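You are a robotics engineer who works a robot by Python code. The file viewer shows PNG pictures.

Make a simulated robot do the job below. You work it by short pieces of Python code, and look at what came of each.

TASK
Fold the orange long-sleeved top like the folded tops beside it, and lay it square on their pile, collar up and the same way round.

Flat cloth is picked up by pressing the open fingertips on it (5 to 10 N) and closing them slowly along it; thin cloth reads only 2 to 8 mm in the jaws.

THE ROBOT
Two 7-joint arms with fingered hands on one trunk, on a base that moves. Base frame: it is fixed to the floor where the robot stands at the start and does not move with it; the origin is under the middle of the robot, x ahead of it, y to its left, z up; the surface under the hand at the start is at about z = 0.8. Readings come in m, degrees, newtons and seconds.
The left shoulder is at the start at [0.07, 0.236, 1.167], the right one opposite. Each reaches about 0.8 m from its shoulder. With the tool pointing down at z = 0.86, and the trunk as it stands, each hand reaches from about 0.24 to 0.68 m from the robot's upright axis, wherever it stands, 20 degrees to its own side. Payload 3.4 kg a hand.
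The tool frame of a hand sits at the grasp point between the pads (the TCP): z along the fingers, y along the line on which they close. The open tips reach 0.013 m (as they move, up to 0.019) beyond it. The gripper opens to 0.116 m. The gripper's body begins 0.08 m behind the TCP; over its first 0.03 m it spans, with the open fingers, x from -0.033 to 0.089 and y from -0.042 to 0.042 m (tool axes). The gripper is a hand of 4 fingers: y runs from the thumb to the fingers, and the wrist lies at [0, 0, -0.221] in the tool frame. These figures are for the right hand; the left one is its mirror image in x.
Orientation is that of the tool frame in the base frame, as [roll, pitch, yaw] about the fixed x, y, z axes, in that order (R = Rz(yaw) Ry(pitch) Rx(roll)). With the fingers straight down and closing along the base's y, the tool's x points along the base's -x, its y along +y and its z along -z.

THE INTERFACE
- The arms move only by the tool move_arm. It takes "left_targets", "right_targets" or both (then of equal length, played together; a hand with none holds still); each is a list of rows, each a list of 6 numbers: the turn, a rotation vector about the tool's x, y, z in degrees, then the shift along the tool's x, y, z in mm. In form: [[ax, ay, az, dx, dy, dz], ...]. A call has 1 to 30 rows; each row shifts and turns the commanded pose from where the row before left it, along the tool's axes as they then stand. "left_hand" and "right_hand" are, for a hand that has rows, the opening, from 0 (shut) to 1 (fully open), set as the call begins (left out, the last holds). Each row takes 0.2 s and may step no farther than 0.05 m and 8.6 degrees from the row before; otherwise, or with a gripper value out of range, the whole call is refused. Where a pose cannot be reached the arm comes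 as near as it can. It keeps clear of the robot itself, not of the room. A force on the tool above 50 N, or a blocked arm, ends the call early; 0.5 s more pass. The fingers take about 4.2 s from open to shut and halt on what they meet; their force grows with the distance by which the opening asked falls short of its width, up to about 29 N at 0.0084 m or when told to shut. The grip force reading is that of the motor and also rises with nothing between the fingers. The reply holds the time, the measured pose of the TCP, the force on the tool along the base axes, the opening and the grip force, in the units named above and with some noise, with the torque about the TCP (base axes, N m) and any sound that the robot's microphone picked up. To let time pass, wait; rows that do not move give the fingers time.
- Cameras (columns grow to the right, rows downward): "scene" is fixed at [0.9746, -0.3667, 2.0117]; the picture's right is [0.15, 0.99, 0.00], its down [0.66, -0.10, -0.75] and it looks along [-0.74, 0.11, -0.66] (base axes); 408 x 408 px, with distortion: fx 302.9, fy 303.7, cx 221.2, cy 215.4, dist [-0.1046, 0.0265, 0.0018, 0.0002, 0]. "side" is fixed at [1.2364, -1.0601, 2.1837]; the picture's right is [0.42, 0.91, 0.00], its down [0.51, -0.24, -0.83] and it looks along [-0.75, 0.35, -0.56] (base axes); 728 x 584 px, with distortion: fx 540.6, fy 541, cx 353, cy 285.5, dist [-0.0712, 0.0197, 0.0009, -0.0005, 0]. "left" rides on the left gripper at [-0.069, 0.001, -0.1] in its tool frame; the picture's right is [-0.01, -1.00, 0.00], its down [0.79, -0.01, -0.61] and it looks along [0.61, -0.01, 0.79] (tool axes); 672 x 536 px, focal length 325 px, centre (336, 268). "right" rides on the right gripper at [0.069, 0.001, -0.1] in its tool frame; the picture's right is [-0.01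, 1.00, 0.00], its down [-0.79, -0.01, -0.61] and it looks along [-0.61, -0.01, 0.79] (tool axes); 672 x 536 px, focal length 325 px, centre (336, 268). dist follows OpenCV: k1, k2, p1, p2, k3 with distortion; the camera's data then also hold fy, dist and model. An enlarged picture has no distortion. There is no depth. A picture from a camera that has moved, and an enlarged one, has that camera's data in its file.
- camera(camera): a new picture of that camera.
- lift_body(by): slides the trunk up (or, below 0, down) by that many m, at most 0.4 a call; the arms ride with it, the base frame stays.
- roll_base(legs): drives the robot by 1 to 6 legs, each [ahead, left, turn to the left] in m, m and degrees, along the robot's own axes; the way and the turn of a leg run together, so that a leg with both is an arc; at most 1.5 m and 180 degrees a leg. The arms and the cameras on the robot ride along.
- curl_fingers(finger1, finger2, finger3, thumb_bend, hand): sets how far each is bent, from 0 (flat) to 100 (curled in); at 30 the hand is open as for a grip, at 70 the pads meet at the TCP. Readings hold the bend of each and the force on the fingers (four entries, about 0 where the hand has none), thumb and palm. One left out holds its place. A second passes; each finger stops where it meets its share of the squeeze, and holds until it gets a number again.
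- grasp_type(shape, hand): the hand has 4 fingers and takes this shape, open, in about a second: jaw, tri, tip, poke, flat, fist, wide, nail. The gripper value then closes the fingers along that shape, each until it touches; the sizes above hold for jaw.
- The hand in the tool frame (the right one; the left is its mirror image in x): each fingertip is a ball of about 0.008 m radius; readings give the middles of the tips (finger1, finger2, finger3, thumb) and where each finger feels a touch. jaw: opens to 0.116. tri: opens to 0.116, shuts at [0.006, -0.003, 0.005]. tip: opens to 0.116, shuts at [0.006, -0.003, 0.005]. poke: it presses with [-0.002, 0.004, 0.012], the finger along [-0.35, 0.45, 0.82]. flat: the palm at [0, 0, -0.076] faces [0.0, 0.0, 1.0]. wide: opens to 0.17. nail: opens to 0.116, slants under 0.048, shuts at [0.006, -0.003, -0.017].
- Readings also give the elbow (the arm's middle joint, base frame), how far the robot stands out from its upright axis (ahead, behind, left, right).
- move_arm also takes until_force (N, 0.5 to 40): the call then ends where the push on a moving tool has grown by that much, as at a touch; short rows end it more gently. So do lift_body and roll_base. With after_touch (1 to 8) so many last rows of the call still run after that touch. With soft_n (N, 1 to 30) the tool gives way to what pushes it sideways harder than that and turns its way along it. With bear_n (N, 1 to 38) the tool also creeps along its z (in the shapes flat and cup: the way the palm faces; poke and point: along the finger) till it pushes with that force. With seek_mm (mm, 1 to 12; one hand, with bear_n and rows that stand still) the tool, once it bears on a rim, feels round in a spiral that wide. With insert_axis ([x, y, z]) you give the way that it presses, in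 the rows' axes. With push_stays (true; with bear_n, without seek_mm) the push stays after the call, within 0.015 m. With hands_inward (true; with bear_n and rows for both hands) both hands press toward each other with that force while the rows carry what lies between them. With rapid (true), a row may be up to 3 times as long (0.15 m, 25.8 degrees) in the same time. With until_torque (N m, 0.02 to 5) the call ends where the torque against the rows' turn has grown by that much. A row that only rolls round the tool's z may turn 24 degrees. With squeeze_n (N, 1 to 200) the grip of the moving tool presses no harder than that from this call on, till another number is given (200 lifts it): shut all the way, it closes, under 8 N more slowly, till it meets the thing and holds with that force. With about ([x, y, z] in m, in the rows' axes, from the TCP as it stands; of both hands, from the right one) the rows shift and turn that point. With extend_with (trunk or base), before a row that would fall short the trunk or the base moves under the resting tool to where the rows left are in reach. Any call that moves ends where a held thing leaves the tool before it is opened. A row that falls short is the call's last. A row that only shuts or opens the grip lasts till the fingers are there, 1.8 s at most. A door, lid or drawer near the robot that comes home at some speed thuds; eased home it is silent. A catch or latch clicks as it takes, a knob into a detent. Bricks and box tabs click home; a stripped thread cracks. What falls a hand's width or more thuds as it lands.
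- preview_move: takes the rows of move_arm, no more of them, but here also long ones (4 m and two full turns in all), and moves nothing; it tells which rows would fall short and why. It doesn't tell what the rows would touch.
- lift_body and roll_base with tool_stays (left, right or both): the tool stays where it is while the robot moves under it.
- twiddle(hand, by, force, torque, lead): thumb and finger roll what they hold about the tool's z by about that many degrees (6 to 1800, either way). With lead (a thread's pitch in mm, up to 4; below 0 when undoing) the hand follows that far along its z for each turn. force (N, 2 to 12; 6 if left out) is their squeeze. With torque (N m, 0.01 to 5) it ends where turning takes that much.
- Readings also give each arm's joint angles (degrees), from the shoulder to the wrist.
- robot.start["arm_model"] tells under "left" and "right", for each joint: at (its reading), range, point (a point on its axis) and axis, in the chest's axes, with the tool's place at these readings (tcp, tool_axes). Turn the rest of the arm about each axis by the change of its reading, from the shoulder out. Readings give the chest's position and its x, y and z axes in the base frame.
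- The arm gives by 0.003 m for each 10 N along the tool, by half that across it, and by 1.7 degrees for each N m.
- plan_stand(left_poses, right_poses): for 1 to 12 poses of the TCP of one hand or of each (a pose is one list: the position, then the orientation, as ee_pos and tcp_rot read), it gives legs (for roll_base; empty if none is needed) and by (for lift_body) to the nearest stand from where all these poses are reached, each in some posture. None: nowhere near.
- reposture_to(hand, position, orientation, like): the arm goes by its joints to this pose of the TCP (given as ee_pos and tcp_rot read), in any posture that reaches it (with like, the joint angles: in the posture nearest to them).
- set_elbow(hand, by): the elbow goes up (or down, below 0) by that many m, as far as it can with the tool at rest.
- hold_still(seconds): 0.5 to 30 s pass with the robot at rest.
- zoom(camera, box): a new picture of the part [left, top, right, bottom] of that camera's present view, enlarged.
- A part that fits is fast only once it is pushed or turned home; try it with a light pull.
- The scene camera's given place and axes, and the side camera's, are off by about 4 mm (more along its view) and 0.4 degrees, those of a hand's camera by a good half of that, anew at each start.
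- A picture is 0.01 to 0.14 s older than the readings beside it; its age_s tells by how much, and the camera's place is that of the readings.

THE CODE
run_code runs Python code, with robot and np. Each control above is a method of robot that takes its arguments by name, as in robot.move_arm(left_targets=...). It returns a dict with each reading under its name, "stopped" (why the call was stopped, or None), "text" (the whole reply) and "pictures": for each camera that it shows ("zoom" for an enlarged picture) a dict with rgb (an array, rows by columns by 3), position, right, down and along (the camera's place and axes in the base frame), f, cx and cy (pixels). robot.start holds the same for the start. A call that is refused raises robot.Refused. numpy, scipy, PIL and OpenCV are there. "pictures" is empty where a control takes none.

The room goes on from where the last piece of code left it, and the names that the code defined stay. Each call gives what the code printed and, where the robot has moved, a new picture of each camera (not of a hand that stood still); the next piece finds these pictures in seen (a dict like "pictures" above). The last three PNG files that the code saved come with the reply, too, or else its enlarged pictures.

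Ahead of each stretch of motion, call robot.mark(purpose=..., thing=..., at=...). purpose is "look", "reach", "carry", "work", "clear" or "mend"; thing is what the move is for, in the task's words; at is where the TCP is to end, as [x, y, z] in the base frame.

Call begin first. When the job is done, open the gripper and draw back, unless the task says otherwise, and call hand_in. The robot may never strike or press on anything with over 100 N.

Request:
begin()

```text
The code runs in /workdir/runs/start0.
time: 0.0
left_ee_pos: [0.4889, 0.2468, 1.069]
left_tcp_rot: [-180.0, 0.0, 180.0]
left_wrist_force: [0.0, 0.0, 0.0]
left_torque: [0.0, 0.0, 0.0]
left_grip_width: 0.1158
left_grip_force: 0.1
left_shape: jaw
left_bend: [30.0, 30.0, 30.0, 30.0]
left_finger forces: [0.1, 0.0, 0.0, 0.0, 0.0, 0.0]
left_fingertips: [[-0.0188, 0.0656, 0.0053], [0.0193, 0.0664, 0.0049], [0.0189, -0.066, 0.0057], [-0.0192, -0.0662, 0.005]]
left_joint angles: [115.5, 51.0, -101.4, 94.5, -73.6, 97.3, -47.0]
left_elbow: [0.247, 0.431, 1.245]
right_ee_pos: [0.3652, -0.1904, 1.0521]
right_tcp_rot: [-179.9, -0.1, 179.9]
right_wrist_force: [0.0, 0.0, 0.0]
right_torque: [0.0, 0.0, 0.0]
right_grip_width: 0.1158
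right_grip_force: 0.0
right_shape: jaw
right_bend: [30.0, 30.0, 30.0, 30.0]
right_finger forces: [0.1, 0.0, 0.0, 0.1, 0.0, 0.1]
right_fingertips: [[0.019, 0.0669, 0.0056], [-0.0194, 0.0666, 0.0057], [-0.019, -0.0656, 0.0046], [0.0188, -0.066, 0.0048]]
right_joint angles: [112.1, 59.4, -91.9, 125.8, 109.1, -97.2, -22.4]
right_elbow: [0.222, -0.457, 1.227]
trunk travel left (down, up): [-0.673, 0.267]
robot x, y, heading: [0.004, 0.0038, 0.0]
stands out: [0.58, 0.26, 0.5, 0.52]
chest position: [0.003, 0.0001, 1.1666]
chest axes: [[1.0, 0.0, -0.0026], [0.0, 1.0, -0.0001], [0.0026, 0.0001, 1.0]]
at 0 s; pictures: scene, right, left, side
```

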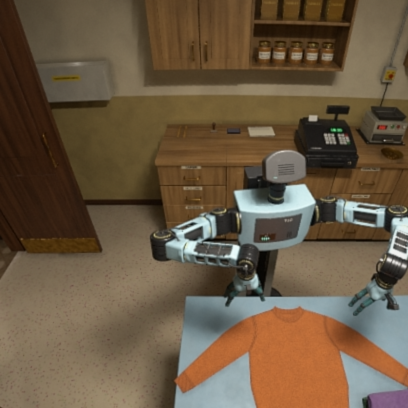

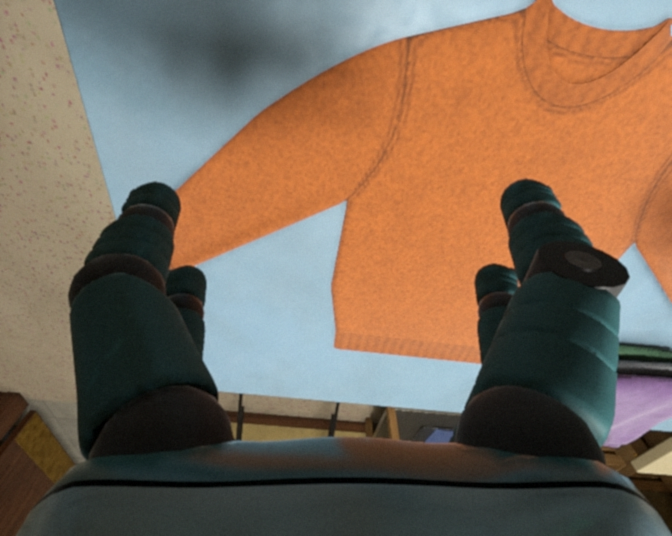

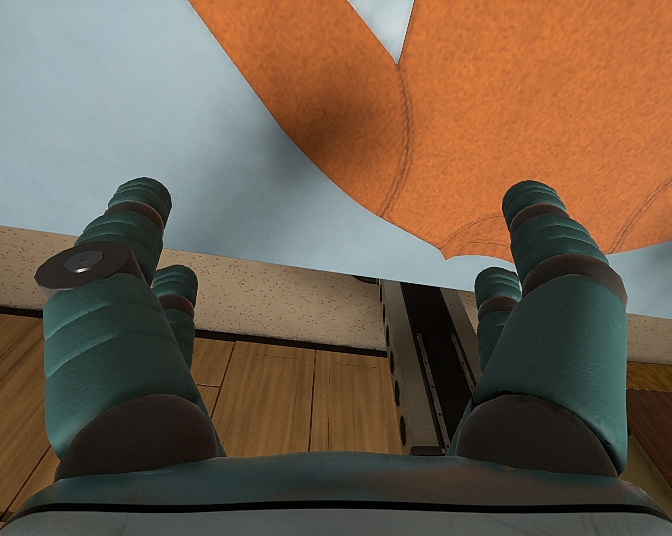

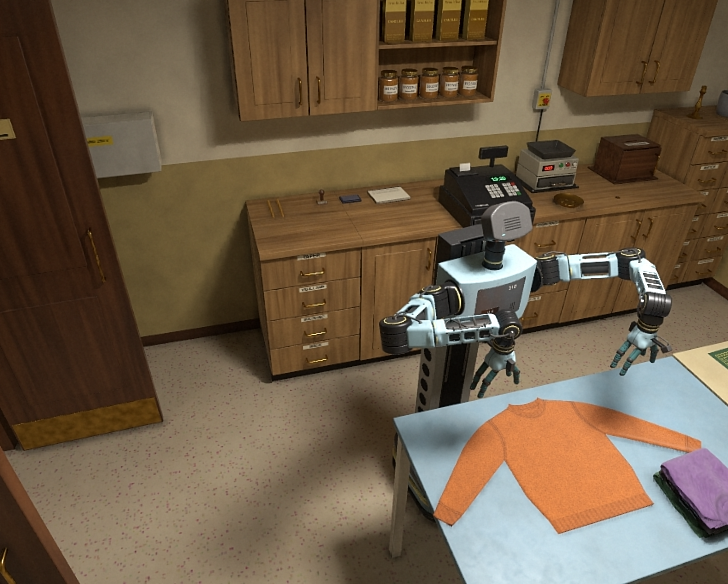

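```python
import numpy as np, cv2
from PIL import Image
print(robot.start.keys())
for k,v in robot.start['pictures'].items():
    print(k,{a:(b if a!='rgb' else b.shape) for a,b in v.items()})
z=robot.zoom(camera='side',box=[608,424,728,560])
print({a:(b if a!='rgb' else b.shape) for a,b in z['pictures']['zoom'].items()})
Image.fromarray(z['pictures']['zoom']['rgb']).save('z1.png')
z2=robot.zoom(camera='side',box=[400,330,728,584])
Image.fromarray(z2['pictures']['zoom']['rgb']).save('z2.png')
z3=robot.zoom(camera='scene',box=[160,260,408,408])
Image.fromarray(z3['pictures']['zoom']['rgb']).save('z3.png')
print(robot.start['arm_model'])
```

```text
dict_keys(['stopped', 'text', 'time', 'left_ee_pos', 'left_tcp_rot', 'left_wrist_force', 'left_torque', 'left_grip_width', 'left_grip_force', 'left_shape', 'left_bend', 'left_finger forces', 'left_fingertips', 'left_joint angles', 'left_elbow', 'right_ee_pos', 'right_tcp_rot', 'right_wrist_force', 'right_torque', 'right_grip_width', 'right_grip_force', 'right_shape', 'right_bend', 'right_finger forces', 'right_fingertips', 'right_joint angles', 'right_elbow', 'trunk travel left (down, up)', 'robot x, y, heading', 'stands out', 'chest position', 'chest axes', 'pictures', 'arm_model'])
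scene {'position': array([ 0.9746, -0.3667,  2.0117]), 'right': array([0.1484, 0.9889, 0.    ]), 'down': array([ 0.6559, -0.0984, -0.7484]), 'along': array([-0.7401,  0.1111, -0.6632]), 'f': 302.9, 'cx': 221.2, 'cy': 215.4, 'fy': 303.7, 'dist': array([-0.1046,  0.0265,  0.0018,  0.0002,  0.    ]), 'model': 'radial', 'age_s': 0.094, 'rgb': (408, 408, 3)}
right {'position': array([ 0.297 , -0.1901,  1.1522]), 'right': array([ 0.013 ,  0.9999, -0.0021]), 'down': array([ 0.7953, -0.0091,  0.6062]), 'along': array([ 0.606 , -0.0096, -0.7953]), 'f': 324.9, 'cx': 336.0, 'cy': 268.0, 'age_s': 0.125, 'rgb': (536, 672, 3)}
left {'position': array([0.558 , 0.2468, 1.1694]), 'right': array([ 0.0078, -1.    ,  0.001 ]), 'down': array([-0.7952, -0.0056,  0.6063]), 'along': array([-0.6062, -0.0055, -0.7953]), 'f': 324.9, 'cx': 336.0, 'cy': 268.0, 'age_s': 0.118, 'rgb': (536, 672, 3)}
side {'position': array([ 1.2364, -1.0601,  2.1837]), 'right': array([0.4235, 0.9059, 0.    ]), 'down': array([ 0.5086, -0.2378, -0.8275]), 'along': array([-0.7496,  0.3505, -0.5615]), 'f': 540.6, 'cx': 353.0, 'cy': 285.5, 'fy': 541.0, 'dist': array([-0.0712,  0.0197,  0.0009, -0.0005,  0.    ]), 'model': 'radial', 'age_s': 0.127, 'rgb': (584, 728, 3)}
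{'position': array([ 1.2364, -1.0601,  2.1837]), 'right': array([0.4235, 0.9059, 0.    ]), 'down': array([ 0.5086, -0.2378, -0.8275]), 'along': array([-0.7496,  0.3505, -0.5615]), 'f': 2157.1, 'cx': -847.6, 'cy': -562.9, 'age_s': 0.127, 'rgb': (581, 728, 3)}
{'left': {'at': [115.48, 51.04, -101.39, 94.53, -73.59, 97.25, -47.04], 'range': [[-66.0, 170.0], [-23.0, 147.0], [-147.0, 147.0], [2.0, 144.0], [-164.0, 164.0], [-115.0, 115.0], [-172.0, 172.0]], 'point': [[0.067, 0.1691, 0.0003], [0.067, 0.236, 0.0003], [0.1135, 0.2998, 0.0226], [0.2442, 0.431, 0.079], [0.3326, 0.3862, 0.0997], [0.4823, 0.2467, 0.1265], [0.4826, 0.2467, 0.0715]], 'axis': [[0.0, -1.0, -0.0001], [-0.4325, 0.0, 0.9017], [-0.567, -0.7775, -0.272], [0.2855, 0.1242, -0.9503], [-0.7255, 0.6759, -0.1297], [0.6813, 0.732, 0.0032], [-0.0047, 0.0, 1.0]], 'slides': [False, False, False, False, False, False, False], 'tcp': [0.4834, 0.2467, -0.0949], 'tool_axes': [[-1.0, -0.0003, -0.0047], [-0.0003, 1.0, 0.0], [0.0047, 0.0, -1.0]]}, 'right': {'at': [112.08, 59.37, -91.94, 125.82, 109.12, -97.21, -22.39], 'range': [[-66.0, 170.0], [-23.0, 147.0], [-147.0, 147.0], [2.0, 144.0], [-164.0, 164.0], [-115.0, 115.0], [-172.0, 172.0]], 'point': [[0.067, -0.1692, 0.0003], [0.067, -0.2361, 0.0003], [0.1057, -0.3067, 0.0161], [0.2192, -0.4569, 0.0614], [0.2806, -0.3793, 0.083], [0.359, -0.1902, 0.1089], [0.3592, -0.1903, 0.0539]], 'axis': [[0.0, -1.0, -0.0001], [0.3783, 0.0, -0.9257], [0.4717, -0.8605, 0.1927], [-0.3511, 0.0172, 0.9362], [0.3798, 0.9165, 0.1256], [0.9236, -0.3832, 0.0036], [0.0034, -0.0013, -1.0]], 'slides': [False, False, False, False, False, False, False], 'tcp': [0.3597, -0.1905, -0.1125], 'tool_axes': [[-1.0, 0.0025, -0.0034], [0.0025, 1.0, -0.0013], [0.0034, -0.0013, -1.0]]}}
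at 0 s; pictures: z1.png, z2.png, z3.png
```

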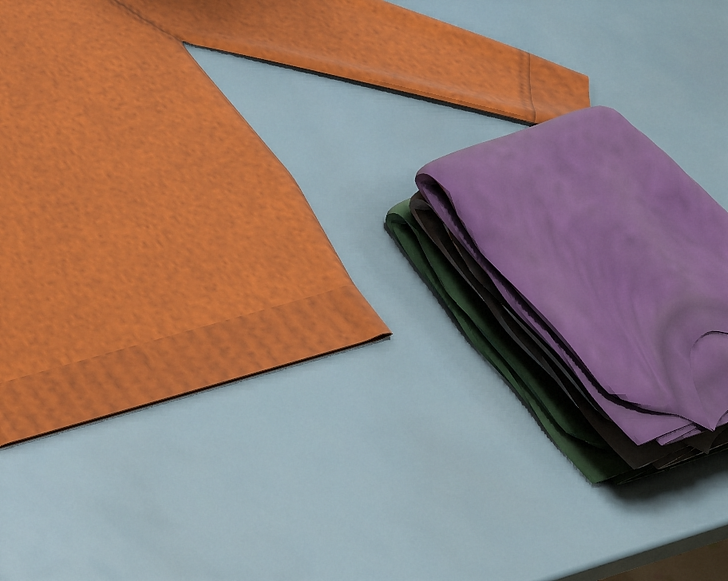

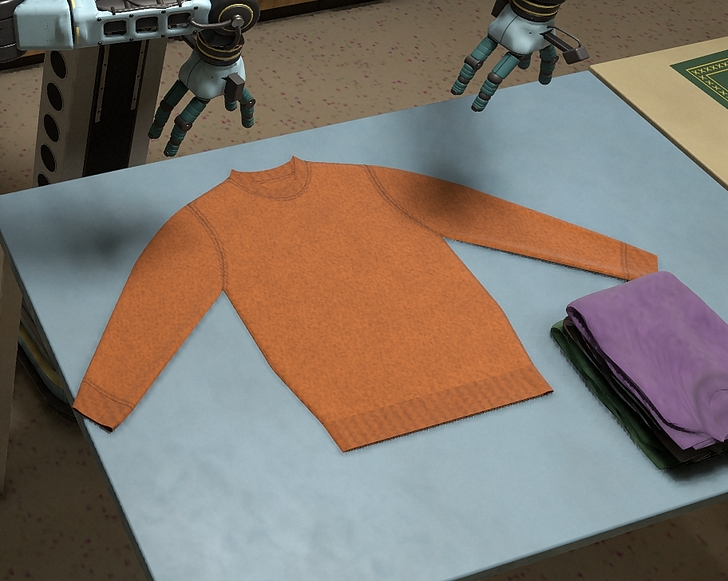

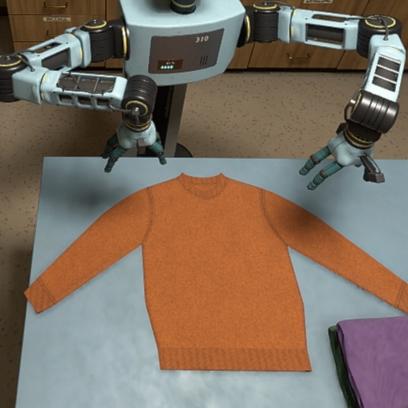

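```python
def proj(c,P):
    P=np.asarray(P,float); d=P-c['position']
    x=d@c['right']; y=d@c['down']; z=d@c['along']
    x=x/z; y=y/z
    if 'dist' in c and c.get('dist') is not None:
        k1,k2,p1,p2,k3=c['dist']; r2=x*x+y*y
        s=1+k1*r2+k2*r2*r2+k3*r2**3
        x,y=x*s+2*p1*x*y+p2*(r2+2*x*x), y*s+p1*(r2+2*y*y)+2*p2*x*y
    return np.stack([c['f']*x+c['cx'], c.get('fy',c['f'])*y+c['cy']],-1), z
def ray(c,uv):
    u,v=uv
    x=(u-c['cx'])/c['f']; y=(v-c['cy'])/c.get('fy',c['f'])
    if 'dist' in c and c.get('dist') is not None:
        p=cv2.undistortPoints(np.array([[[x,y]]],float),np.eye(3),np.array(c['dist'],float))[0,0]; x,y=p
    d=c['along']+x*c['right']+y*c['down']
    return d/np.linalg.norm(d)
def onz(c,uv,z=0.8):
    d=ray(c,uv); t=(z-c['position'][2])/d[2]
    return c['position']+t*d
def tri(obs):
    A=np.zeros((3,3)); b=np.zeros(3)
    for c,uv in obs:
        d=ray(c,uv); M=np.eye(3)-np.outer(d,d); A+=M; b+=M@c['position']
    P=np.linalg.solve(A,b)
    return P,[np.linalg.norm(np.cross(P-c['position'],ray(c,uv))) for c,uv in obs]
def top(c,z=0.8,xr=(0.2,1.0),yr=(-0.55,0.65),res=0.001,grid=True):
    # picture: up=+x, left=+y
    xs=np.arange(xr[1],xr[0],-res); ys=np.arange(yr[1],yr[0],-res)
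    X,Y=np.meshgrid(xs,ys,indexing='ij')
    P=np.stack([X,Y,np.full_like(X,z)],-1)
    uv,zz=proj(c,P)
    uv[zz<0.02]=-100
    im=cv2.remap(np.ascontiguousarray(c['rgb']),uv[...,0].astype(np.float32),uv[...,1].astype(np.float32),cv2.INTER_CUBIC)
    if grid:
        ov=im.copy()
        for x in np.arange(np.ceil(xr[0]*20)/20,xr[1],0.05):
            r=int(round((xr[1]-x)/res)); cv2.line(ov,(0,r),(im.shape[1],r),(255,255,255),1)
        for y in np.arange(np.ceil(yr[0]*20)/20,yr[1],0.05):
            q=int(round((yr[1]-y)/res)); cv2.line(ov,(q,0),(q,im.shape[0]),(255,255,255),1)
        im=cv2.addWeighted(im,0.78,ov,0.22,0)
        for x in np.arange(np.ceil(xr[0]*20)/20,xr[1],0.05):
            r=int(round((xr[1]-x)/res)); cv2.putText(im,'%.2f'%x,(2,r-2),0,0.4,(255,255,0),1)
        for y in np.arange(np.ceil(yr[0]*20)/20,yr[1],0.05):
            q=int(round((yr[1]-y)/res)); cv2.putText(im,'%.2f'%y,(q-14,12),0,0.35,(255,255,0),1)
    return im
def save(im,n): Image.fromarray(im).save(n)
def zoom(cam,box): return robot.zoom(camera=cam,box=box)['pictures']['zoom']
S0=robot.start['pictures']
zs=z2['pictures']['zoom']; zc=z3['pictures']['zoom']
save(top(zs),'t1.png'); save(top(zc),'t2.png')
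zr=zoom('right',[560,310,672,460]); save(zr['rgb'],'t3.png')
```

```text
at 0 s; pictures: t1.png, t2.png, t3.png
```

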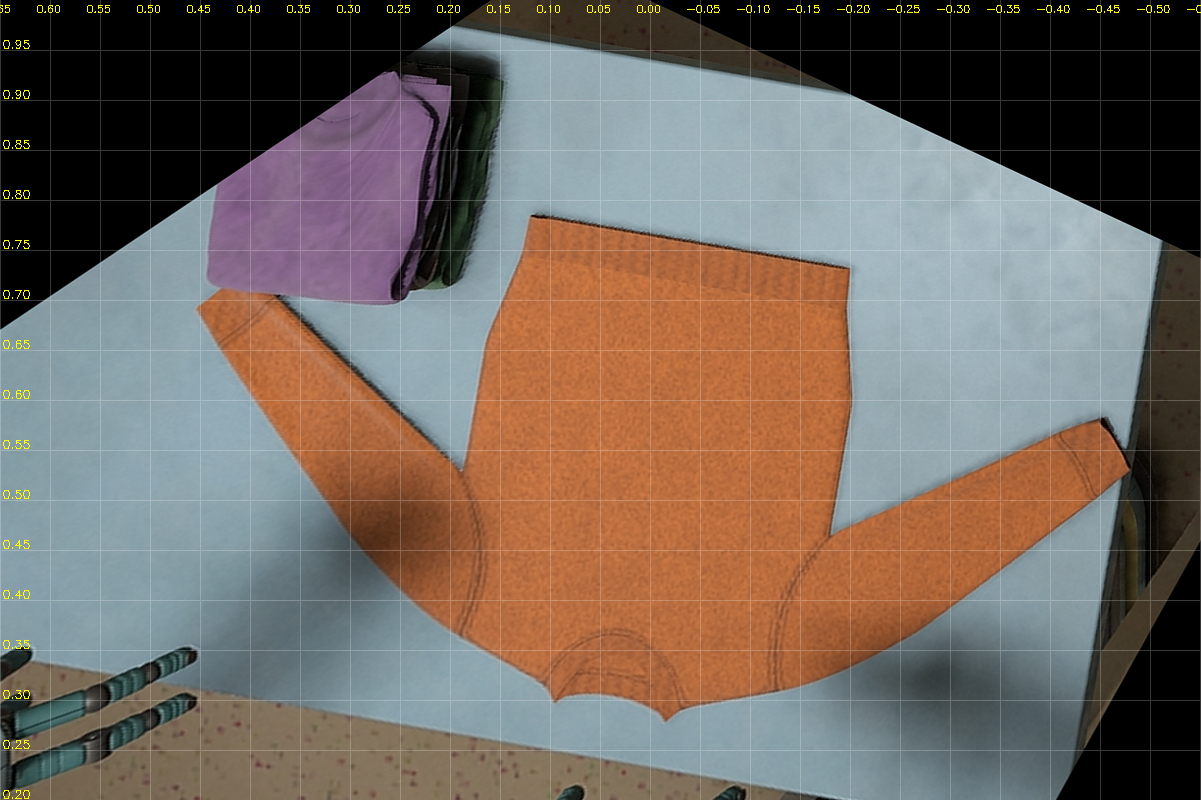

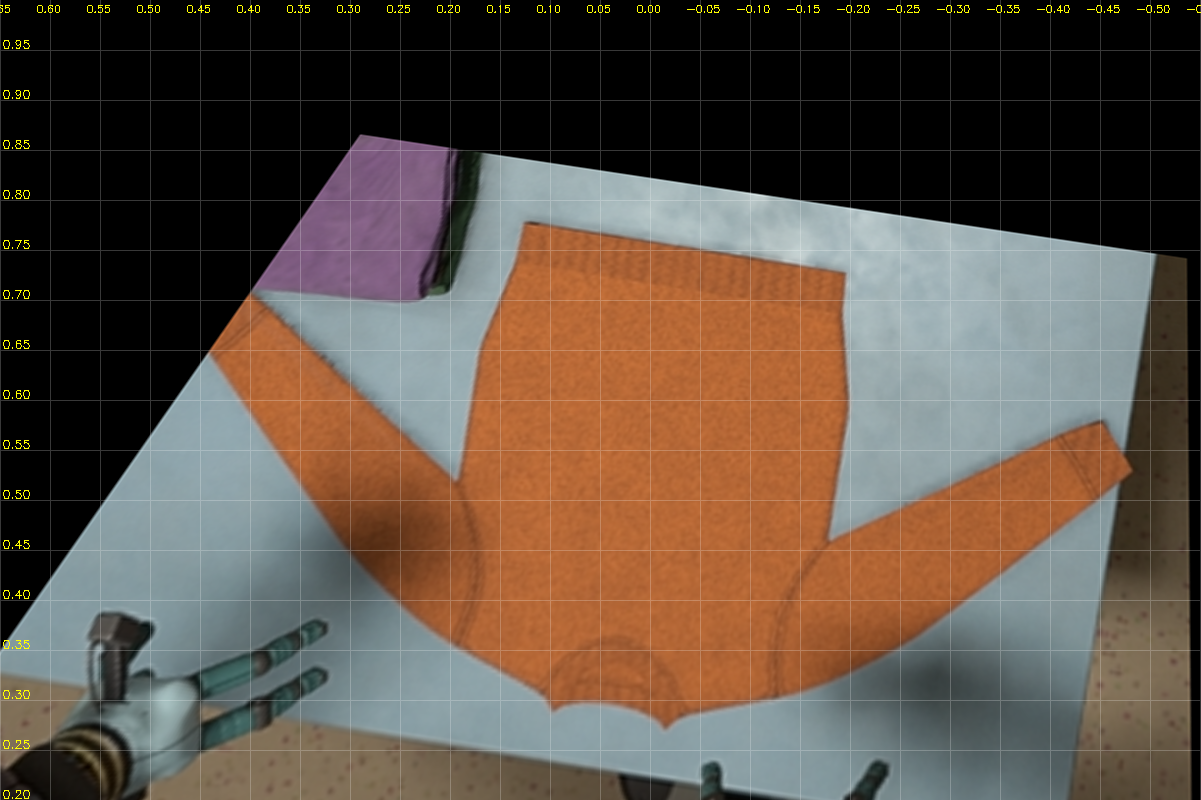

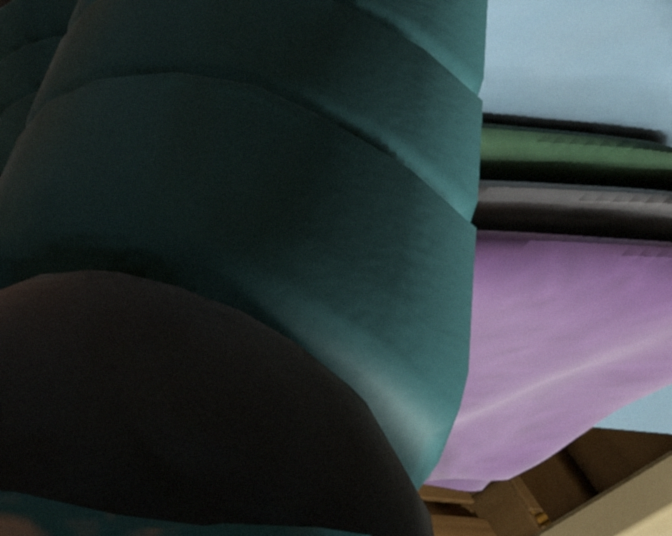

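```python
a=zoom('right',[500,0,672,130]); save(a['rgb'],'a1.png')
b=zoom('side',[668,474,728,544]); save(b['rgb'],'a2.png')
c=zoom('side',[495,385,565,435]); save(c['rgb'],'a3.png')
```

```text
at 0 s; pictures: a1.png, a2.png, a3.png
```

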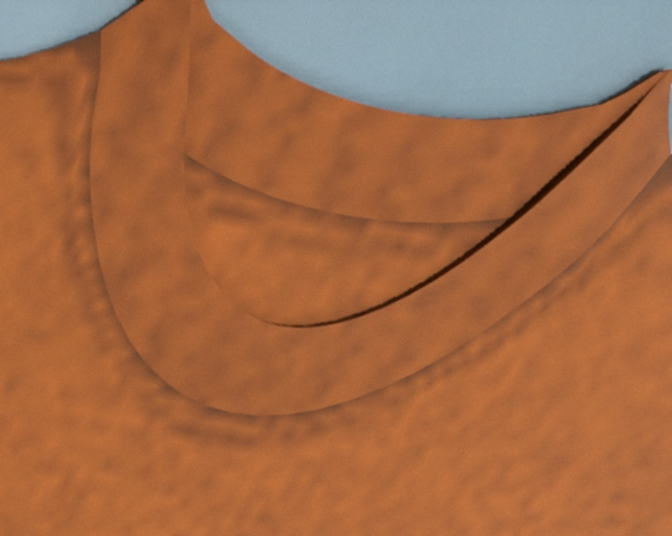

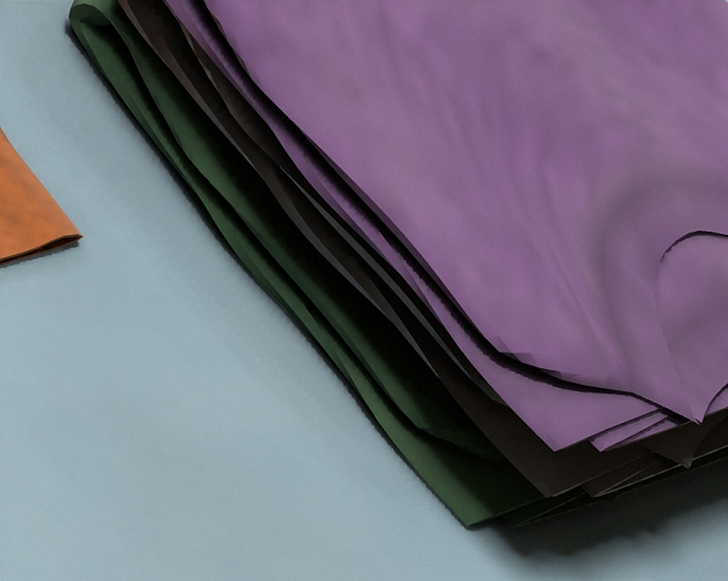

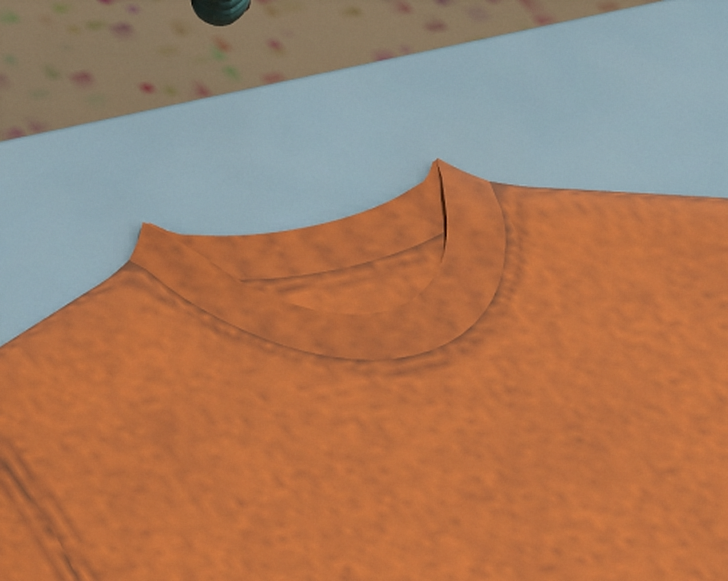

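```python
import time
R0=S0['right']; L0=S0['left']
# table height by triangulation of garment corners
print('armpit R',tri([(R0,(347,201)),(zs,(224,291)),(zc,(142,245))]))
print('hem R',tri([(R0,(335,348)),(zs,(344,451)),(zc,(160,369))]))
print('armpit L',tri([(R0,(635,242)),(L0,(398,65)),(zs,(445,237)),(zc,(287,246))]))
print('collar L',tri([(L0,(445,259)),(zs,(294,156)),(zc,(222,173))]))
a=zoom('side',[370,300,520,570]); save(a['rgb'],'a1.png')
b=zoom('scene',[328,348,408,408]); save(b['rgb'],'a2.png')
c=zoom('left',[330,240,530,470]); save(c['rgb'],'a3.png')
```

```text
armpit R (array([ 0.46527913, -0.17839664,  0.80122651]), [np.float64(0.0017874090151823697), np.float64(0.002739362040909773), np.float64(0.0037322418910131568)])
hem R (array([ 0.73021808, -0.19711922,  0.80254999]), [np.float64(0.0011430268814109526), np.float64(0.0023748958495491616), np.float64(0.0028896668626994457)])
armpit L (array([0.52615737, 0.18861534, 0.80339839]), [np.float64(0.001984294873217553), np.float64(0.0025905049603247147), np.float64(0.006223239111492715), np.float64(0.005373136566151147)])
collar L (array([0.299069  , 0.09544844, 0.80615387]), [np.float64(0.0013625461178514806), np.float64(0.004292064830773381), np.float64(0.0035560115385588472)])
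at 0 s; pictures: a1.png, a2.png, a3.png
```

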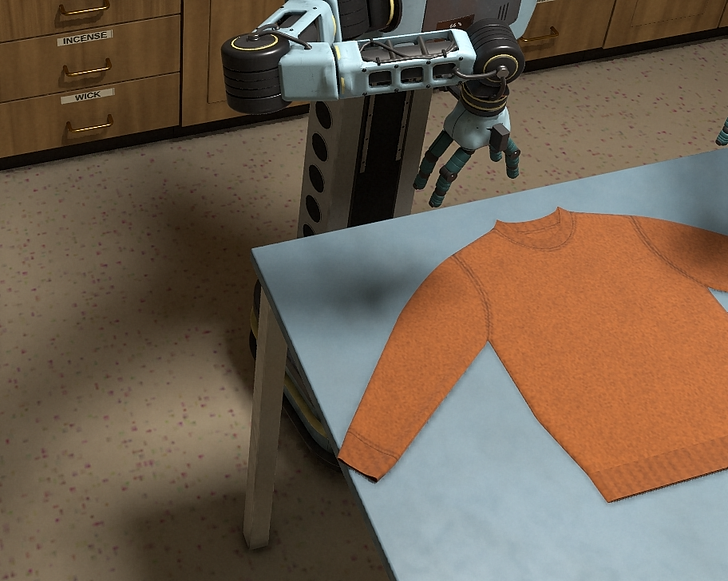

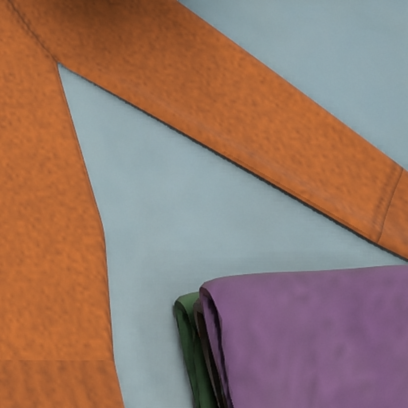

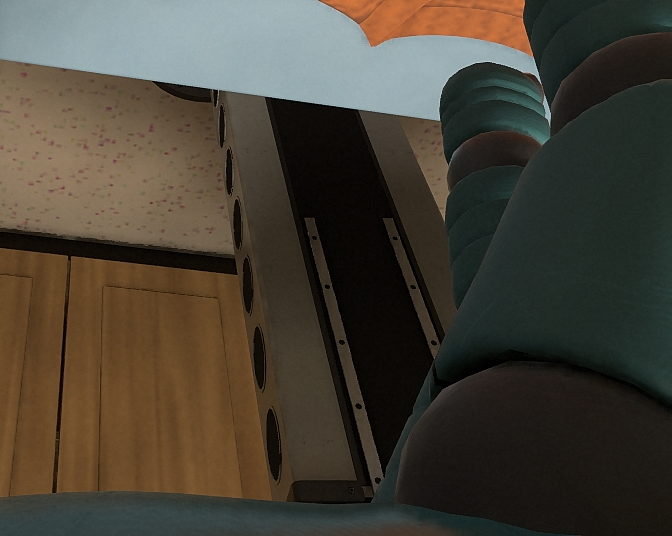

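```python
za,zb,zl=a,b,c
# column front edges: intersect bearing lines in plan
def plan_line(c,uv):
    d=ray(c,uv); return c['position'][:2],d[:2]/np.linalg.norm(d[:2])
def inter(l1,l2):
    t=np.linalg.solve(np.array([l1[1],-l2[1]]).T,l2[0]-l1[0]); return l1[0]+t[0]*l1[1]
print('col rail L',tri([(zl,(310,218)),(za,(400,160))]))
print('col rail R',tri([(zl,(389,218)),(za,(363,171))]))
print('table corner',onz(za,(253,249)),onz(za,(728,151)),onz(za,(395,580)))
print('leg foot',onz(za,(257,548),0))
zp=z['pictures']['zoom']
print('pile near right top',tri([(zb,(200,287)),(zp,(417,175))]))
print('pile near right green',tri([(zb,(175,302)),(zp,(385,215))]))
for n,uv,h in [('green far right',(593,485),0.802),('purple far right hem',(640,447),0.838),('purple collar tip R',(714,430),0.85),('purple near left',(608,107),0.848),('purple shoulder',(615,402),0.848),('purple near R',(417,175),0.845)]:
    print(n,onz(zp,uv,h))
save(top(zp,z=0.847,xr=(0.65,1.0),yr=(0.1,0.5),res=0.0005),'a1.png')
from scipy.spatial.transform import Rotation as Rot
AM=robot.start['arm_model']
def fk(h,q):
    m=AM[h]; R=np.eye(3); t=np.zeros(3); pts=[]
    for i in range(7):
        p=np.array(m['point'][i]); ax=np.array(m['axis'][i]); ax/=np.linalg.norm(ax)
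        pts.append(R@p+t)
        Ri=Rot.from_rotvec(ax*np.radians(q[i]-m['at'][i])).as_matrix()
        t=t+R@(p-Ri@p); R=R@Ri
    return R@np.array(m['tcp'])+t, R@np.array(m['tool_axes']).T, pts
for h in ['left','right']:
    for e in [2,20,40,60,90,120,144]:
        q=list(AM[h]['at']); q[3]=e
        p,R,pts=fk(h,q); print(h,e,np.linalg.norm(pts[5]-pts[1]).round(3),end='; ')
    print()
```

```text
col rail L (array([-0.04226293,  0.03999278,  0.63707297]), [np.float64(0.003189215262079443), np.float64(0.0031892152620793877)])
col rail R (array([-0.04527687, -0.04295007,  0.63646327]), [np.float64(0.0012504691523814477), np.float64(0.0012504691523814867)])
table corner [ 0.1656606  -0.40698003  0.8       ] [0.32126326 0.45721295 0.8       ] [ 0.69904346 -0.5030861   0.8       ]
leg foot [ 0.22205539 -0.38989487  0.        ]
pile near right top (array([0.7165374 , 0.20347509, 0.84926896]), [np.float64(0.002773720777735888), np.float64(0.0027737207777359624)])
pile near right green (array([0.70926364, 0.20714903, 0.79026859]), [np.float64(0.001884953390888236), np.float64(0.0018849533908879947)])
green far right [0.9213441  0.14447131 0.802     ]
purple far right hem [0.92521878 0.16504162 0.838     ]
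purple collar tip R [0.94074772 0.20915275 0.85      ]
purple near left [0.7372361 0.3889555 0.848    ]
purple shoulder [0.89955969 0.1705296  0.848     ]
purple near R [0.71754253 0.20832848 0.845     ]
left 2 0.578; left 20 0.578; left 40 0.562; left 60 0.529; left 90 0.449; left 120 0.339; left 144 0.235; 
right 2 0.578; right 20 0.578; right 40 0.562; right 60 0.529; right 90 0.449; right 120 0.339; right 144 0.235;
at 0 s; pictures: a1.png
```

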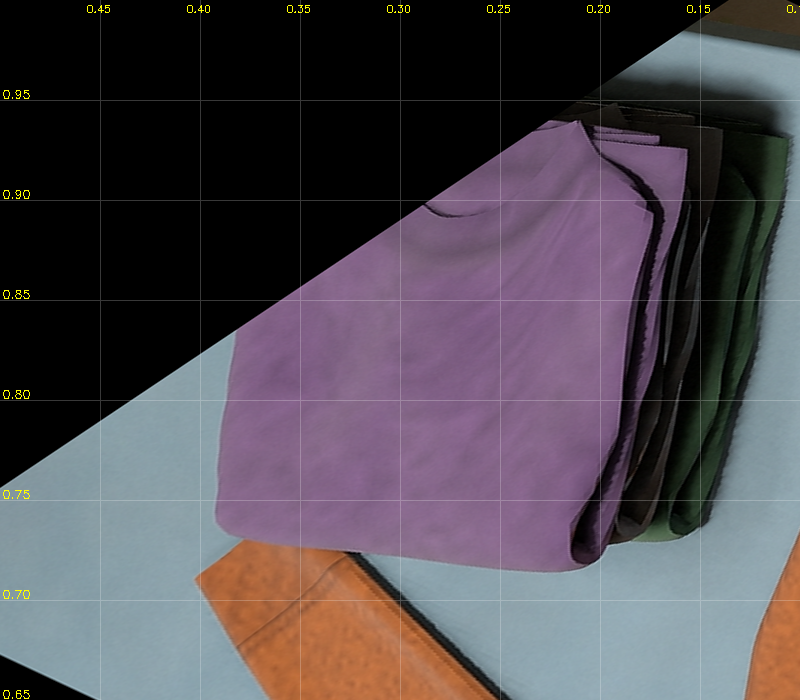

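```python
from scipy.spatial.transform import Slerp
from scipy.interpolate import PchipInterpolator, CubicSpline
ST={k:v for k,v in robot.start.items() if k not in('pictures','text','arm_model')}
def upd(r):
    for k,v in r.items():
        if k not in('pictures','text'): ST[k]=v
    return r
def pose(h): return np.array(ST[h+'_ee_pos'],float), Rot.from_euler('xyz',ST[h+'_tcp_rot'],degrees=True).as_matrix()
def Rz(a): return Rot.from_euler('z',a,degrees=True).as_matrix()
RD=np.diag([-1.,1,-1])
def ori(yaw,tilt=0,tdir=0):
    # yaw about vertical from the start pose; then fingers lean by tilt toward world direction tdir
    d=np.array([np.cos(np.radians(tdir)),np.sin(np.radians(tdir)),0]); ax=np.cross([0,0,-1.],d)
    return Rot.from_rotvec(ax*np.radians(tilt)).as_matrix()@Rz(yaw)@RD
def rows_from(p,R,poses):
    out=[]
    for p2,R2 in poses:
        w=Rot.from_matrix(R.T@R2).as_rotvec(degrees=True); d=R.T@(np.asarray(p2)-p)*1000
        out.append([float(round(x,3)) for x in (*w,*d)]); p,R=np.asarray(p2),R2
    return out
def eul(R): return list(Rot.from_matrix(R).as_euler('xyz',degrees=True))
def dirv(a): return np.array([np.cos(np.radians(a)),np.sin(np.radians(a)),0.])
def omask(im):
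    hsv=cv2.cvtColor(np.ascontiguousarray(im),cv2.COLOR_RGB2HSV)
    return ((hsv[...,0]>=4)&(hsv[...,0]<=20)&(hsv[...,1]>130)&(hsv[...,2]>50)).astype(np.uint8)
def outline(c,z=0.803,xr=(0.2,1.0),yr=(-0.55,0.65),eps=2.5):
    m=omask(top(c,z,xr,yr,grid=False)); m=cv2.morphologyEx(m,cv2.MORPH_OPEN,np.ones((2,2),np.uint8))
    cs,_=cv2.findContours(m,cv2.RETR_EXTERNAL,cv2.CHAIN_APPROX_NONE); k=max(cs,key=cv2.contourArea)
    k=cv2.approxPolyDP(k,eps,True)[:,0]
    return np.c_[xr[1]-k[:,1]*0.001,yr[1]-k[:,0]*0.001]
ol=outline(zs)
O=np.array([0.289,0.039]); U=dirv(-9.4)[:2]; V=dirv(80.6)[:2]
print(np.c_[ol,(ol-O)@U,(ol-O)@V].round(3))
for cam in (R0,L0):
    o=outline(cam,xr=(0.25,0.45),yr=(-0.2,0.25),eps=1.5); print(np.c_[o,(o-O)@U,(o-O)@V].round(3))
import inspect
print([m for m in dir(robot) if not m.startswith('_')])
```

```text
[[ 0.693  0.447  0.332  0.469]
 [ 0.62   0.402  0.267  0.412]
 [ 0.472  0.299  0.138  0.286]
 [ 0.396  0.226  0.075  0.202]
 [ 0.367  0.186  0.053  0.158]
 [ 0.368  0.182  0.055  0.154]
 [ 0.352  0.16   0.042  0.13 ]
 [ 0.32   0.099  0.021  0.064]
 [ 0.302  0.091  0.004  0.053]
 [ 0.309  0.07   0.015  0.034]
 [ 0.308  0.034  0.02  -0.002]
 [ 0.3    0.005  0.016 -0.032]
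 [ 0.291 -0.012  0.01  -0.05 ]
 [ 0.283 -0.018  0.003 -0.057]
 [ 0.296 -0.04   0.02  -0.077]
 [ 0.318 -0.158  0.061 -0.19 ]
 [ 0.356 -0.244  0.112 -0.268]
 [ 0.423 -0.341  0.194 -0.353]
 [ 0.532 -0.481  0.325 -0.473]
 [ 0.569 -0.461  0.358 -0.448]
 [ 0.58  -0.447  0.366 -0.432]
 [ 0.566 -0.407  0.346 -0.395]
 [ 0.465 -0.183  0.21  -0.19 ]
 [ 0.475 -0.182  0.22  -0.188]
 [ 0.594 -0.203  0.34  -0.189]
 [ 0.679 -0.198  0.423 -0.17 ]
 [ 0.731 -0.201  0.475 -0.165]
 [ 0.783  0.096  0.478  0.137]
 [ 0.781  0.115  0.473  0.155]
 [ 0.747  0.122  0.438  0.157]
 [ 0.659  0.159  0.345  0.179]
 [ 0.532  0.181  0.217  0.18 ]
 [ 0.528  0.186  0.212  0.184]
 [ 0.596  0.261  0.267  0.269]
 [ 0.603  0.264  0.273  0.273]
 [ 0.626  0.292  0.291  0.305]
 [ 0.705  0.371  0.356  0.395]
 [ 0.71   0.425  0.352  0.45 ]]
[[ 0.45   0.185  0.135  0.17 ]
 [ 0.312  0.102  0.012  0.066]
 [ 0.308  0.096  0.009  0.059]
 [ 0.302  0.093  0.004  0.055]
 [ 0.299  0.094  0.001  0.056]
 [ 0.305  0.083  0.009  0.046]
 [ 0.307  0.073  0.012  0.036]
 [ 0.307  0.043  0.017  0.007]
 [ 0.299  0.009  0.015 -0.028]
 [ 0.29  -0.009  0.009 -0.047]
 [ 0.285 -0.014  0.005 -0.053]
 [ 0.285 -0.025  0.007 -0.064]
 [ 0.291 -0.032  0.014 -0.07 ]
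 [ 0.295 -0.045  0.02  -0.082]
 [ 0.312 -0.144  0.053 -0.177]
 [ 0.332 -0.199  0.081 -0.228]
 [ 0.45  -0.199  0.198 -0.209]
 [ 0.45   0.001  0.165 -0.011]
 [ 0.444  0.004  0.159 -0.009]
 [ 0.44   0.013  0.153 -0.001]
 [ 0.441  0.027  0.152  0.013]
 [ 0.447  0.045  0.155  0.032]
 [ 0.45   0.048  0.157  0.035]]
[[ 0.45   0.25   0.124  0.234]
 [ 0.408  0.25   0.083  0.228]
 [ 0.369  0.203  0.052  0.175]
 [ 0.316  0.109  0.015  0.073]
 [ 0.308  0.1    0.009  0.063]
 [ 0.295  0.092 -0.003  0.053]
 [ 0.302  0.079  0.006  0.042]
 [ 0.304  0.048  0.013  0.011]
 [ 0.299  0.019  0.013 -0.018]
 [ 0.29  -0.003  0.008 -0.041]
 [ 0.301  0.001  0.018 -0.036]
 [ 0.303  0.004  0.02  -0.032]
 [ 0.306  0.003  0.023 -0.033]
 [ 0.308  0.007  0.024 -0.028]
 [ 0.311  0.006  0.027 -0.029]
 [ 0.32   0.009  0.035 -0.025]
 [ 0.322  0.012  0.037 -0.021]
 [ 0.334  0.014  0.048 -0.017]
 [ 0.335  0.017  0.049 -0.014]
 [ 0.337  0.016  0.051 -0.015]
 [ 0.34   0.02   0.053 -0.01 ]
 [ 0.342  0.019  0.056 -0.011]
 [ 0.344  0.023  0.057 -0.007]
 [ 0.347  0.022  0.06  -0.007]
 [ 0.349  0.026  0.061 -0.003]
 [ 0.377  0.041  0.086  0.016]
 [ 0.392  0.042  0.101  0.02 ]
 [ 0.396  0.038  0.106  0.016]
 [ 0.401  0.038  0.111  0.017]
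 [ 0.401  0.035  0.111  0.014]
 [ 0.407  0.032  0.118  0.012]
 [ 0.407  0.026  0.119  0.006]
 [ 0.41   0.024  0.122  0.005]
 [ 0.409  0.005  0.124 -0.014]
 [ 0.404 -0.003  0.12  -0.023]
 [ 0.401 -0.015  0.119 -0.035]
 [ 0.375 -0.042  0.098 -0.066]
 [ 0.363 -0.049  0.087 -0.075]
 [ 0.346 -0.081  0.076 -0.109]
 [ 0.313 -0.115  0.049 -0.148]
 [ 0.307 -0.124  0.044 -0.158]
 [ 0.312 -0.155  0.054 -0.188]
 [ 0.329 -0.199  0.078 -0.228]
 [ 0.338 -0.197  0.087 -0.225]
 [ 0.45  -0.126  0.186 -0.136]]
['Refused', 'start']
at 0 s; pictures: none, as the robot has not moved
```

```python
TX=dirv(-10.2); TY=dirv(79.8); EZ=np.array([0,0,1.])
def T(X,Y,z=0.8): return X*TX+Y*TY+z*EZ
def toT(p): p=np.asarray(p); return np.array([p[...,0]*TX[0]+p[...,1]*TX[1],p[...,0]*TY[0]+p[...,1]*TY[1]]).T
def G(u,v,z=0.8): q=O+u*U+(v-0.002)*V; return np.array([q[0],q[1],z])
def emul(poses,base,dz=0):
    # poses as the present stand would see them if the robot stood at base=(x,y,heading), trunk dz higher
    b0=ST['robot x, y, heading']; out=[]
    for p,R in poses:
        q=Rz(-base[2])@(np.asarray(p)-np.array([base[0],base[1],dz]))
        out.append((Rz(b0[2])@q+np.array([b0[0],b0[1],0]),Rz(b0[2]-base[2])@R))
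    return out
def prev(L=None,Rr=None,base=None,dz=0):
    kw={}
    for h,ps in (('left',L),('right',Rr)):
        if ps is None: continue
        if base is not None: ps=emul(ps,base,dz)
        kw[h+'_targets']=rows_from(*pose(h),ps)
    r=robot.preview_move(**kw); return r
def pair(c,yaw,half,tilt=0,toe=0):
    # hands either side of c; yaw = the way the pair faces; tilt>0: fingers lean that way
    l=dirv(yaw+90)
    return (c+half*l,ori(yaw+90-toe,tilt,yaw)),(c-half*l,ori(yaw+90+toe,tilt,yaw))
seq=[pair(G(0.049,0,0.92),-9.4,0.095,0,10),pair(G(0.049,0,0.815),-9.4,0.095,0,10),pair(G(0.12,0,0.95),-9.4,0.095,10,5),pair(G(0.25,0,1.12),-9.4,0.095,30),pair(G(0.33,0,1.31),-9.4,0.095,45)]
r=prev([s[0] for s in seq],[s[1] for s in seq]); print(r['text']); print([k for k in r])
```

```text
every row is in reach
left fingertips at the last pose, as now bent (base frame): [[0.589, 0.103, 1.26], [0.583, 0.065, 1.26], [0.675, 0.05, 1.354], [0.681, 0.087, 1.354]]
right fingertips at the last pose, as now bent (base frame): [[0.552, -0.122, 1.26], [0.558, -0.085, 1.26], [0.65, -0.1, 1.354], [0.644, -0.138, 1.354]]
['stopped', 'text', 'every row is in reach', 'left fingertips at the last pose, as now bent (base frame)', 'right fingertips at the last pose, as now bent (base frame)', 'pictures']
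at 0 s; pictures: scene, side
```

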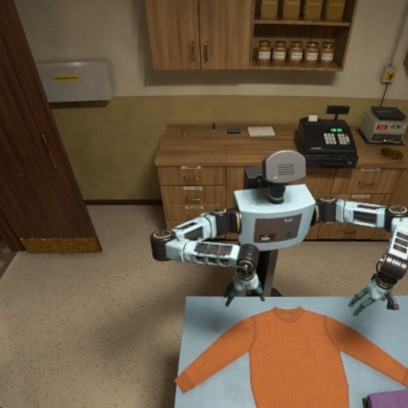

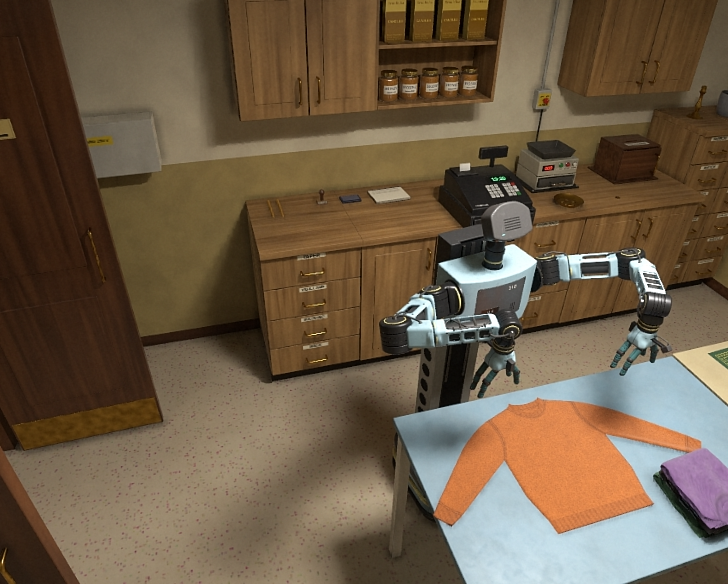

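```python
from scipy.optimize import least_squares
def ik(h,p,R,base,chz,q0):
    pc=Rz(-base[2])@(np.asarray(p)-np.array([base[0],base[1],chz])); Rc=Rz(-base[2])@R
    rg=np.array(AM[h]['range']); q0=np.clip(q0,rg[:,0]+1,rg[:,1]-1)
    def f(q):
        pp,RR,pts=fk(h,q)
        return np.r_[(pp-pc)*1000,Rot.from_matrix(RR.T@Rc).as_rotvec(degrees=True)*3,(q-q0)*0.01]
    s=least_squares(f,q0,bounds=(rg[:,0]+0.5,rg[:,1]-0.5),max_nfev=60)
    pp,RR,pts=fk(h,s.x)
    return s.x,np.linalg.norm(s.fun[:6]),np.linalg.norm(pts[5]-pts[1])
def chain(h,steps,q=None):
    q=np.array(ST[h+'_joint angles']) if q is None else q
    for n,(p,R),base,chz in steps:
        q,e,d=ik(h,p,R,base,chz,q); print(h[0],n,q.round(0),'err %.1f d %.3f'%(e,d))
    return q
def flipz(ps): return (ps[0],ps[1]@Rz(180))
b0=(0,0,0)
for hd in (10,25):
  b1=(*T(0.10,0.13)[:2],hd); print('base',b1)
  st=[('grasp',pair(G(0.049,0,0.815),-9.4,0.095,0,10),b0,1.167),('mid',pair(G(0.2,0,1.05),-9.4,0.095,15),b0,1.167),('hang',pair(G(0.31,0,1.31),-9.4,0.095,25),b0,1.267),
   ('yaw45',pair(T(0.55,-0.05,1.31),35,0.095,0),b1,1.267),('yaw90',pair(T(0.49,-0.2,1.27),80,0.095,-30),b1,1.267),('half',pair(T(0.49,0.0,1.03),80,0.095,-30),b1,1.267),('end',pair(T(0.49,0.22,0.83),80,0.095,-15,10),b1,1.267)]
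  chain('left',[(n,s[0],b,c) for n,s,b,c in st])
  chain('right',[(n,flipz(s[1]),b,c) for n,s,b,c in st])
# base outline seen under the table
for uv in [(255,290),(250,330),(262,365),(283,410),(310,450),(335,470)]:
    print(uv,[onz(za,uv,h)[:2].round(3) for h in (0.05,0.15)])
```

```text
base (np.float64(0.12144057703847004), np.float64(0.11023695500404312), 10)
l grasp [  82.   43. -107.  121. -107.   74.   62.] err 0.0 d 0.334
l mid [103.  36. -89. 101. -90.  88.  57.] err 0.0 d 0.411
l hang [115.  15. -85.  59. -89.  92.  35.] err 0.0 d 0.531
l yaw45 [137. -22. -90.  52. -45.  91. 104.] err 37.1 d 0.543
l yaw90 [140. -22. -90.  79. -34.  36. 165.] err 76.8 d 0.482
l half [ 124.  -18. -117.  101.  -42.   23.  156.] err 0.0 d 0.412
l end [ 102.   -4. -146.  105.  -86.   18.  159.] err 0.0 d 0.397
r grasp [  74.   33. -101.  121.   68.  -81.   90.] err 0.0 d 0.334
r mid [ 98.  33. -82. 106.  85. -98.  82.] err 0.0 d 0.392
r hang [ 113.   20.  -79.   70.   83. -102.   58.] err 0.0 d 0.506
r yaw45 [ 159.   63. -132.   87.  116. -114.   -7.] err 0.0 d 0.460
r yaw90 [ 166.   64. -146.  102.   95. -114.  -53.] err 48.4 d 0.408
r half [ 123.   36. -139.  108.  102.  -87.  -13.] err 0.0 d 0.387
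r end [  83.   -0. -130.   57.  104.  -68.  -24.] err 0.0 d 0.534
base (np.float64(0.12144057703847004), np.float64(0.11023695500404312), 25)
l grasp [  82.   43. -107.  121. -107.   74.   62.] err 0.0 d 0.334
l mid [103.  36. -89. 101. -90.  88.  57.] err 0.0 d 0.411
l hang [115.  15. -85.  59. -89.  92.  35.] err 0.0 d 0.531
l yaw45 [145. -22. -90.  62. -36.  75.  97.] err 73.9 d 0.523
l yaw90 [169. -22. -90.  86.  10.  27. 137.] err 112.0 d 0.463
l half [ 91. -22. -98.  88. -80.  53. 162.] err 0.0 d 0.454
l end [  82.   -2. -124.   91.  -91.   44.  137.] err 0.0 d 0.446
r grasp [  74.   33. -101.  121.   68.  -81.   90.] err 0.0 d 0.334
r mid [ 98.  33. -82. 106.  85. -98.  82.] err 0.0 d 0.392
r hang [ 113.   20.  -79.   70.   83. -102.   58.] err 0.0 d 0.506
r yaw45 [  36.  121.  -10.   96.  120. -114.  -10.] err 0.0 d 0.430
r yaw90 [  43.  131.  -27.  115.  100. -114.  -59.] err 0.0 d 0.358
r half [  80.   76.  -88.  123.   79. -114.   -9.] err 0.0 d 0.327
r end [ 63.  33. -92.  81.  69. -85. -13.] err 0.0 d 0.477
(255, 290) [array([-0.301, -0.11 ]), array([-0.229, -0.154])]
(250, 330) [array([-0.205, -0.175]), array([-0.138, -0.217])]
(262, 365) [array([-0.111, -0.196]), array([-0.048, -0.237])]
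(283, 410) [array([ 0.006, -0.211]), array([ 0.064, -0.25 ])]
(310, 450) [array([ 0.111, -0.207]), array([ 0.164, -0.247])]
(335, 470) [array([ 0.171, -0.184]), array([ 0.221, -0.225])]
at 0 s; pictures: none, as the robot has not moved
```

```python
def chain2(h,steps,q):
    worst=0; out=[]
    for n,(p,R),base,chz in steps:
        q,e,d=ik(h,p,R,base,chz,q); out.append((n,q.round(0),round(e,1),round(d,3))); worst=max(worst,e)
    return worst,out
def lay_steps(b1,chz,Xc=0.48,Y0=-0.03,phi=80,t0=-20):
    s=T(Xc,Y0); d=dirv(phi)
    return [('yaw',pair(s+EZ*0.51,phi,0.095,0),b1,chz),('touch',pair(s+d*0.03+EZ*0.42,phi,0.095,t0),b1,chz),('half',pair(s+d*0.22+EZ*0.23,phi,0.095,t0),b1,chz),('end',pair(s+d*0.44+EZ*0.03,phi,0.095,-15,10),b1,chz)]
ql=np.array([115,15,-85,59,-89,92,35.]); qr=np.array([113,20,-79,70,83,-102,58.])
res=[]
for X in (0.08,0.13,0.18):
  for Y in (-0.05,0.0,0.05):
    for hd in (10,20,30):
      for chz in (1.25,1.32):
        b1=(*T(X,Y)[:2],hd); st=lay_steps(b1,chz)
        wl,ol_=chain2('left',[(n,s[0],b,c) for n,s,b,c in st],ql)
        wr,or_=chain2('right',[(n,flipz(s[1]),b,c) for n,s,b,c in st],qr)
        res.append((max(wl,wr),X,Y,hd,chz,ol_,or_))
res.sort(key=lambda r:r[0])
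for r in res[:14]: print(r[:5],max(o[3] for o in r[5]+r[6]))
for o in res[0][5]+res[0][6]: print(o)
```

```text
(np.float64(43.101283112287284), 0.18, 0.05, 30, 1.32) 0.58
(np.float64(47.27926040121298), 0.13, 0.05, 30, 1.25) 0.58
(np.float64(47.578957455362826), 0.18, 0.05, 30, 1.25) 0.58
(np.float64(49.222875710624514), 0.08, 0.05, 30, 1.25) 0.58
(np.float64(52.83933946676437), 0.18, 0.05, 20, 1.25) 0.575
(np.float64(53.66785651260395), 0.13, 0.05, 30, 1.32) 0.58
(np.float64(54.03206673178794), 0.18, 0.0, 30, 1.25) 0.58
(np.float64(62.04779395471227), 0.13, 0.05, 20, 1.25) 0.579
(np.float64(63.994439880848496), 0.13, 0.0, 30, 1.25) 0.58
(np.float64(66.50996691645196), 0.08, 0.05, 30, 1.32) 0.58
(np.float64(68.69438316474894), 0.18, 0.05, 20, 1.32) 0.577
(np.float64(71.02321051885775), 0.18, 0.0, 30, 1.32) 0.58
(np.float64(74.73130774393631), 0.08, 0.05, 20, 1.25) 0.58
(np.float64(76.29673016169265), 0.08, 0.0, 30, 1.25) 0.58
('yaw', array([155., -22., -80.,  80., -28.,  83., 154.]), np.float64(0.0), np.float64(0.48))
('touch', array([140.,  -8., -92., 110., -34.,  50., 152.]), np.float64(0.0), np.float64(0.38))
('half', array([ 120.,    9., -129.,  126.,  -62.,   30.,  137.]), np.float64(0.0), np.float64(0.316))
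('end', array([  87.,   26., -141.,   88.,  -67.,   34.,   84.]), np.float64(0.0), np.float64(0.454))
('yaw', array([ 169.,   81., -125.,  132.,  129., -114.,    6.]), np.float64(27.7), np.float64(0.29))
('touch', array([ 154.,   67., -134.,  135.,  121., -108.,    9.]), np.float64(0.0), np.float64(0.273))
('half', array([ 110.,   23., -128.,  102.,  111.,  -77.,   16.]), np.float64(0.0), np.float64(0.41))
('end', array([  63.,  -22., -115.,   11.,   95.,  -66.,  -22.]), np.float64(43.1), np.float64(0.58))
at 0 s; pictures: none, as the robot has not moved
```

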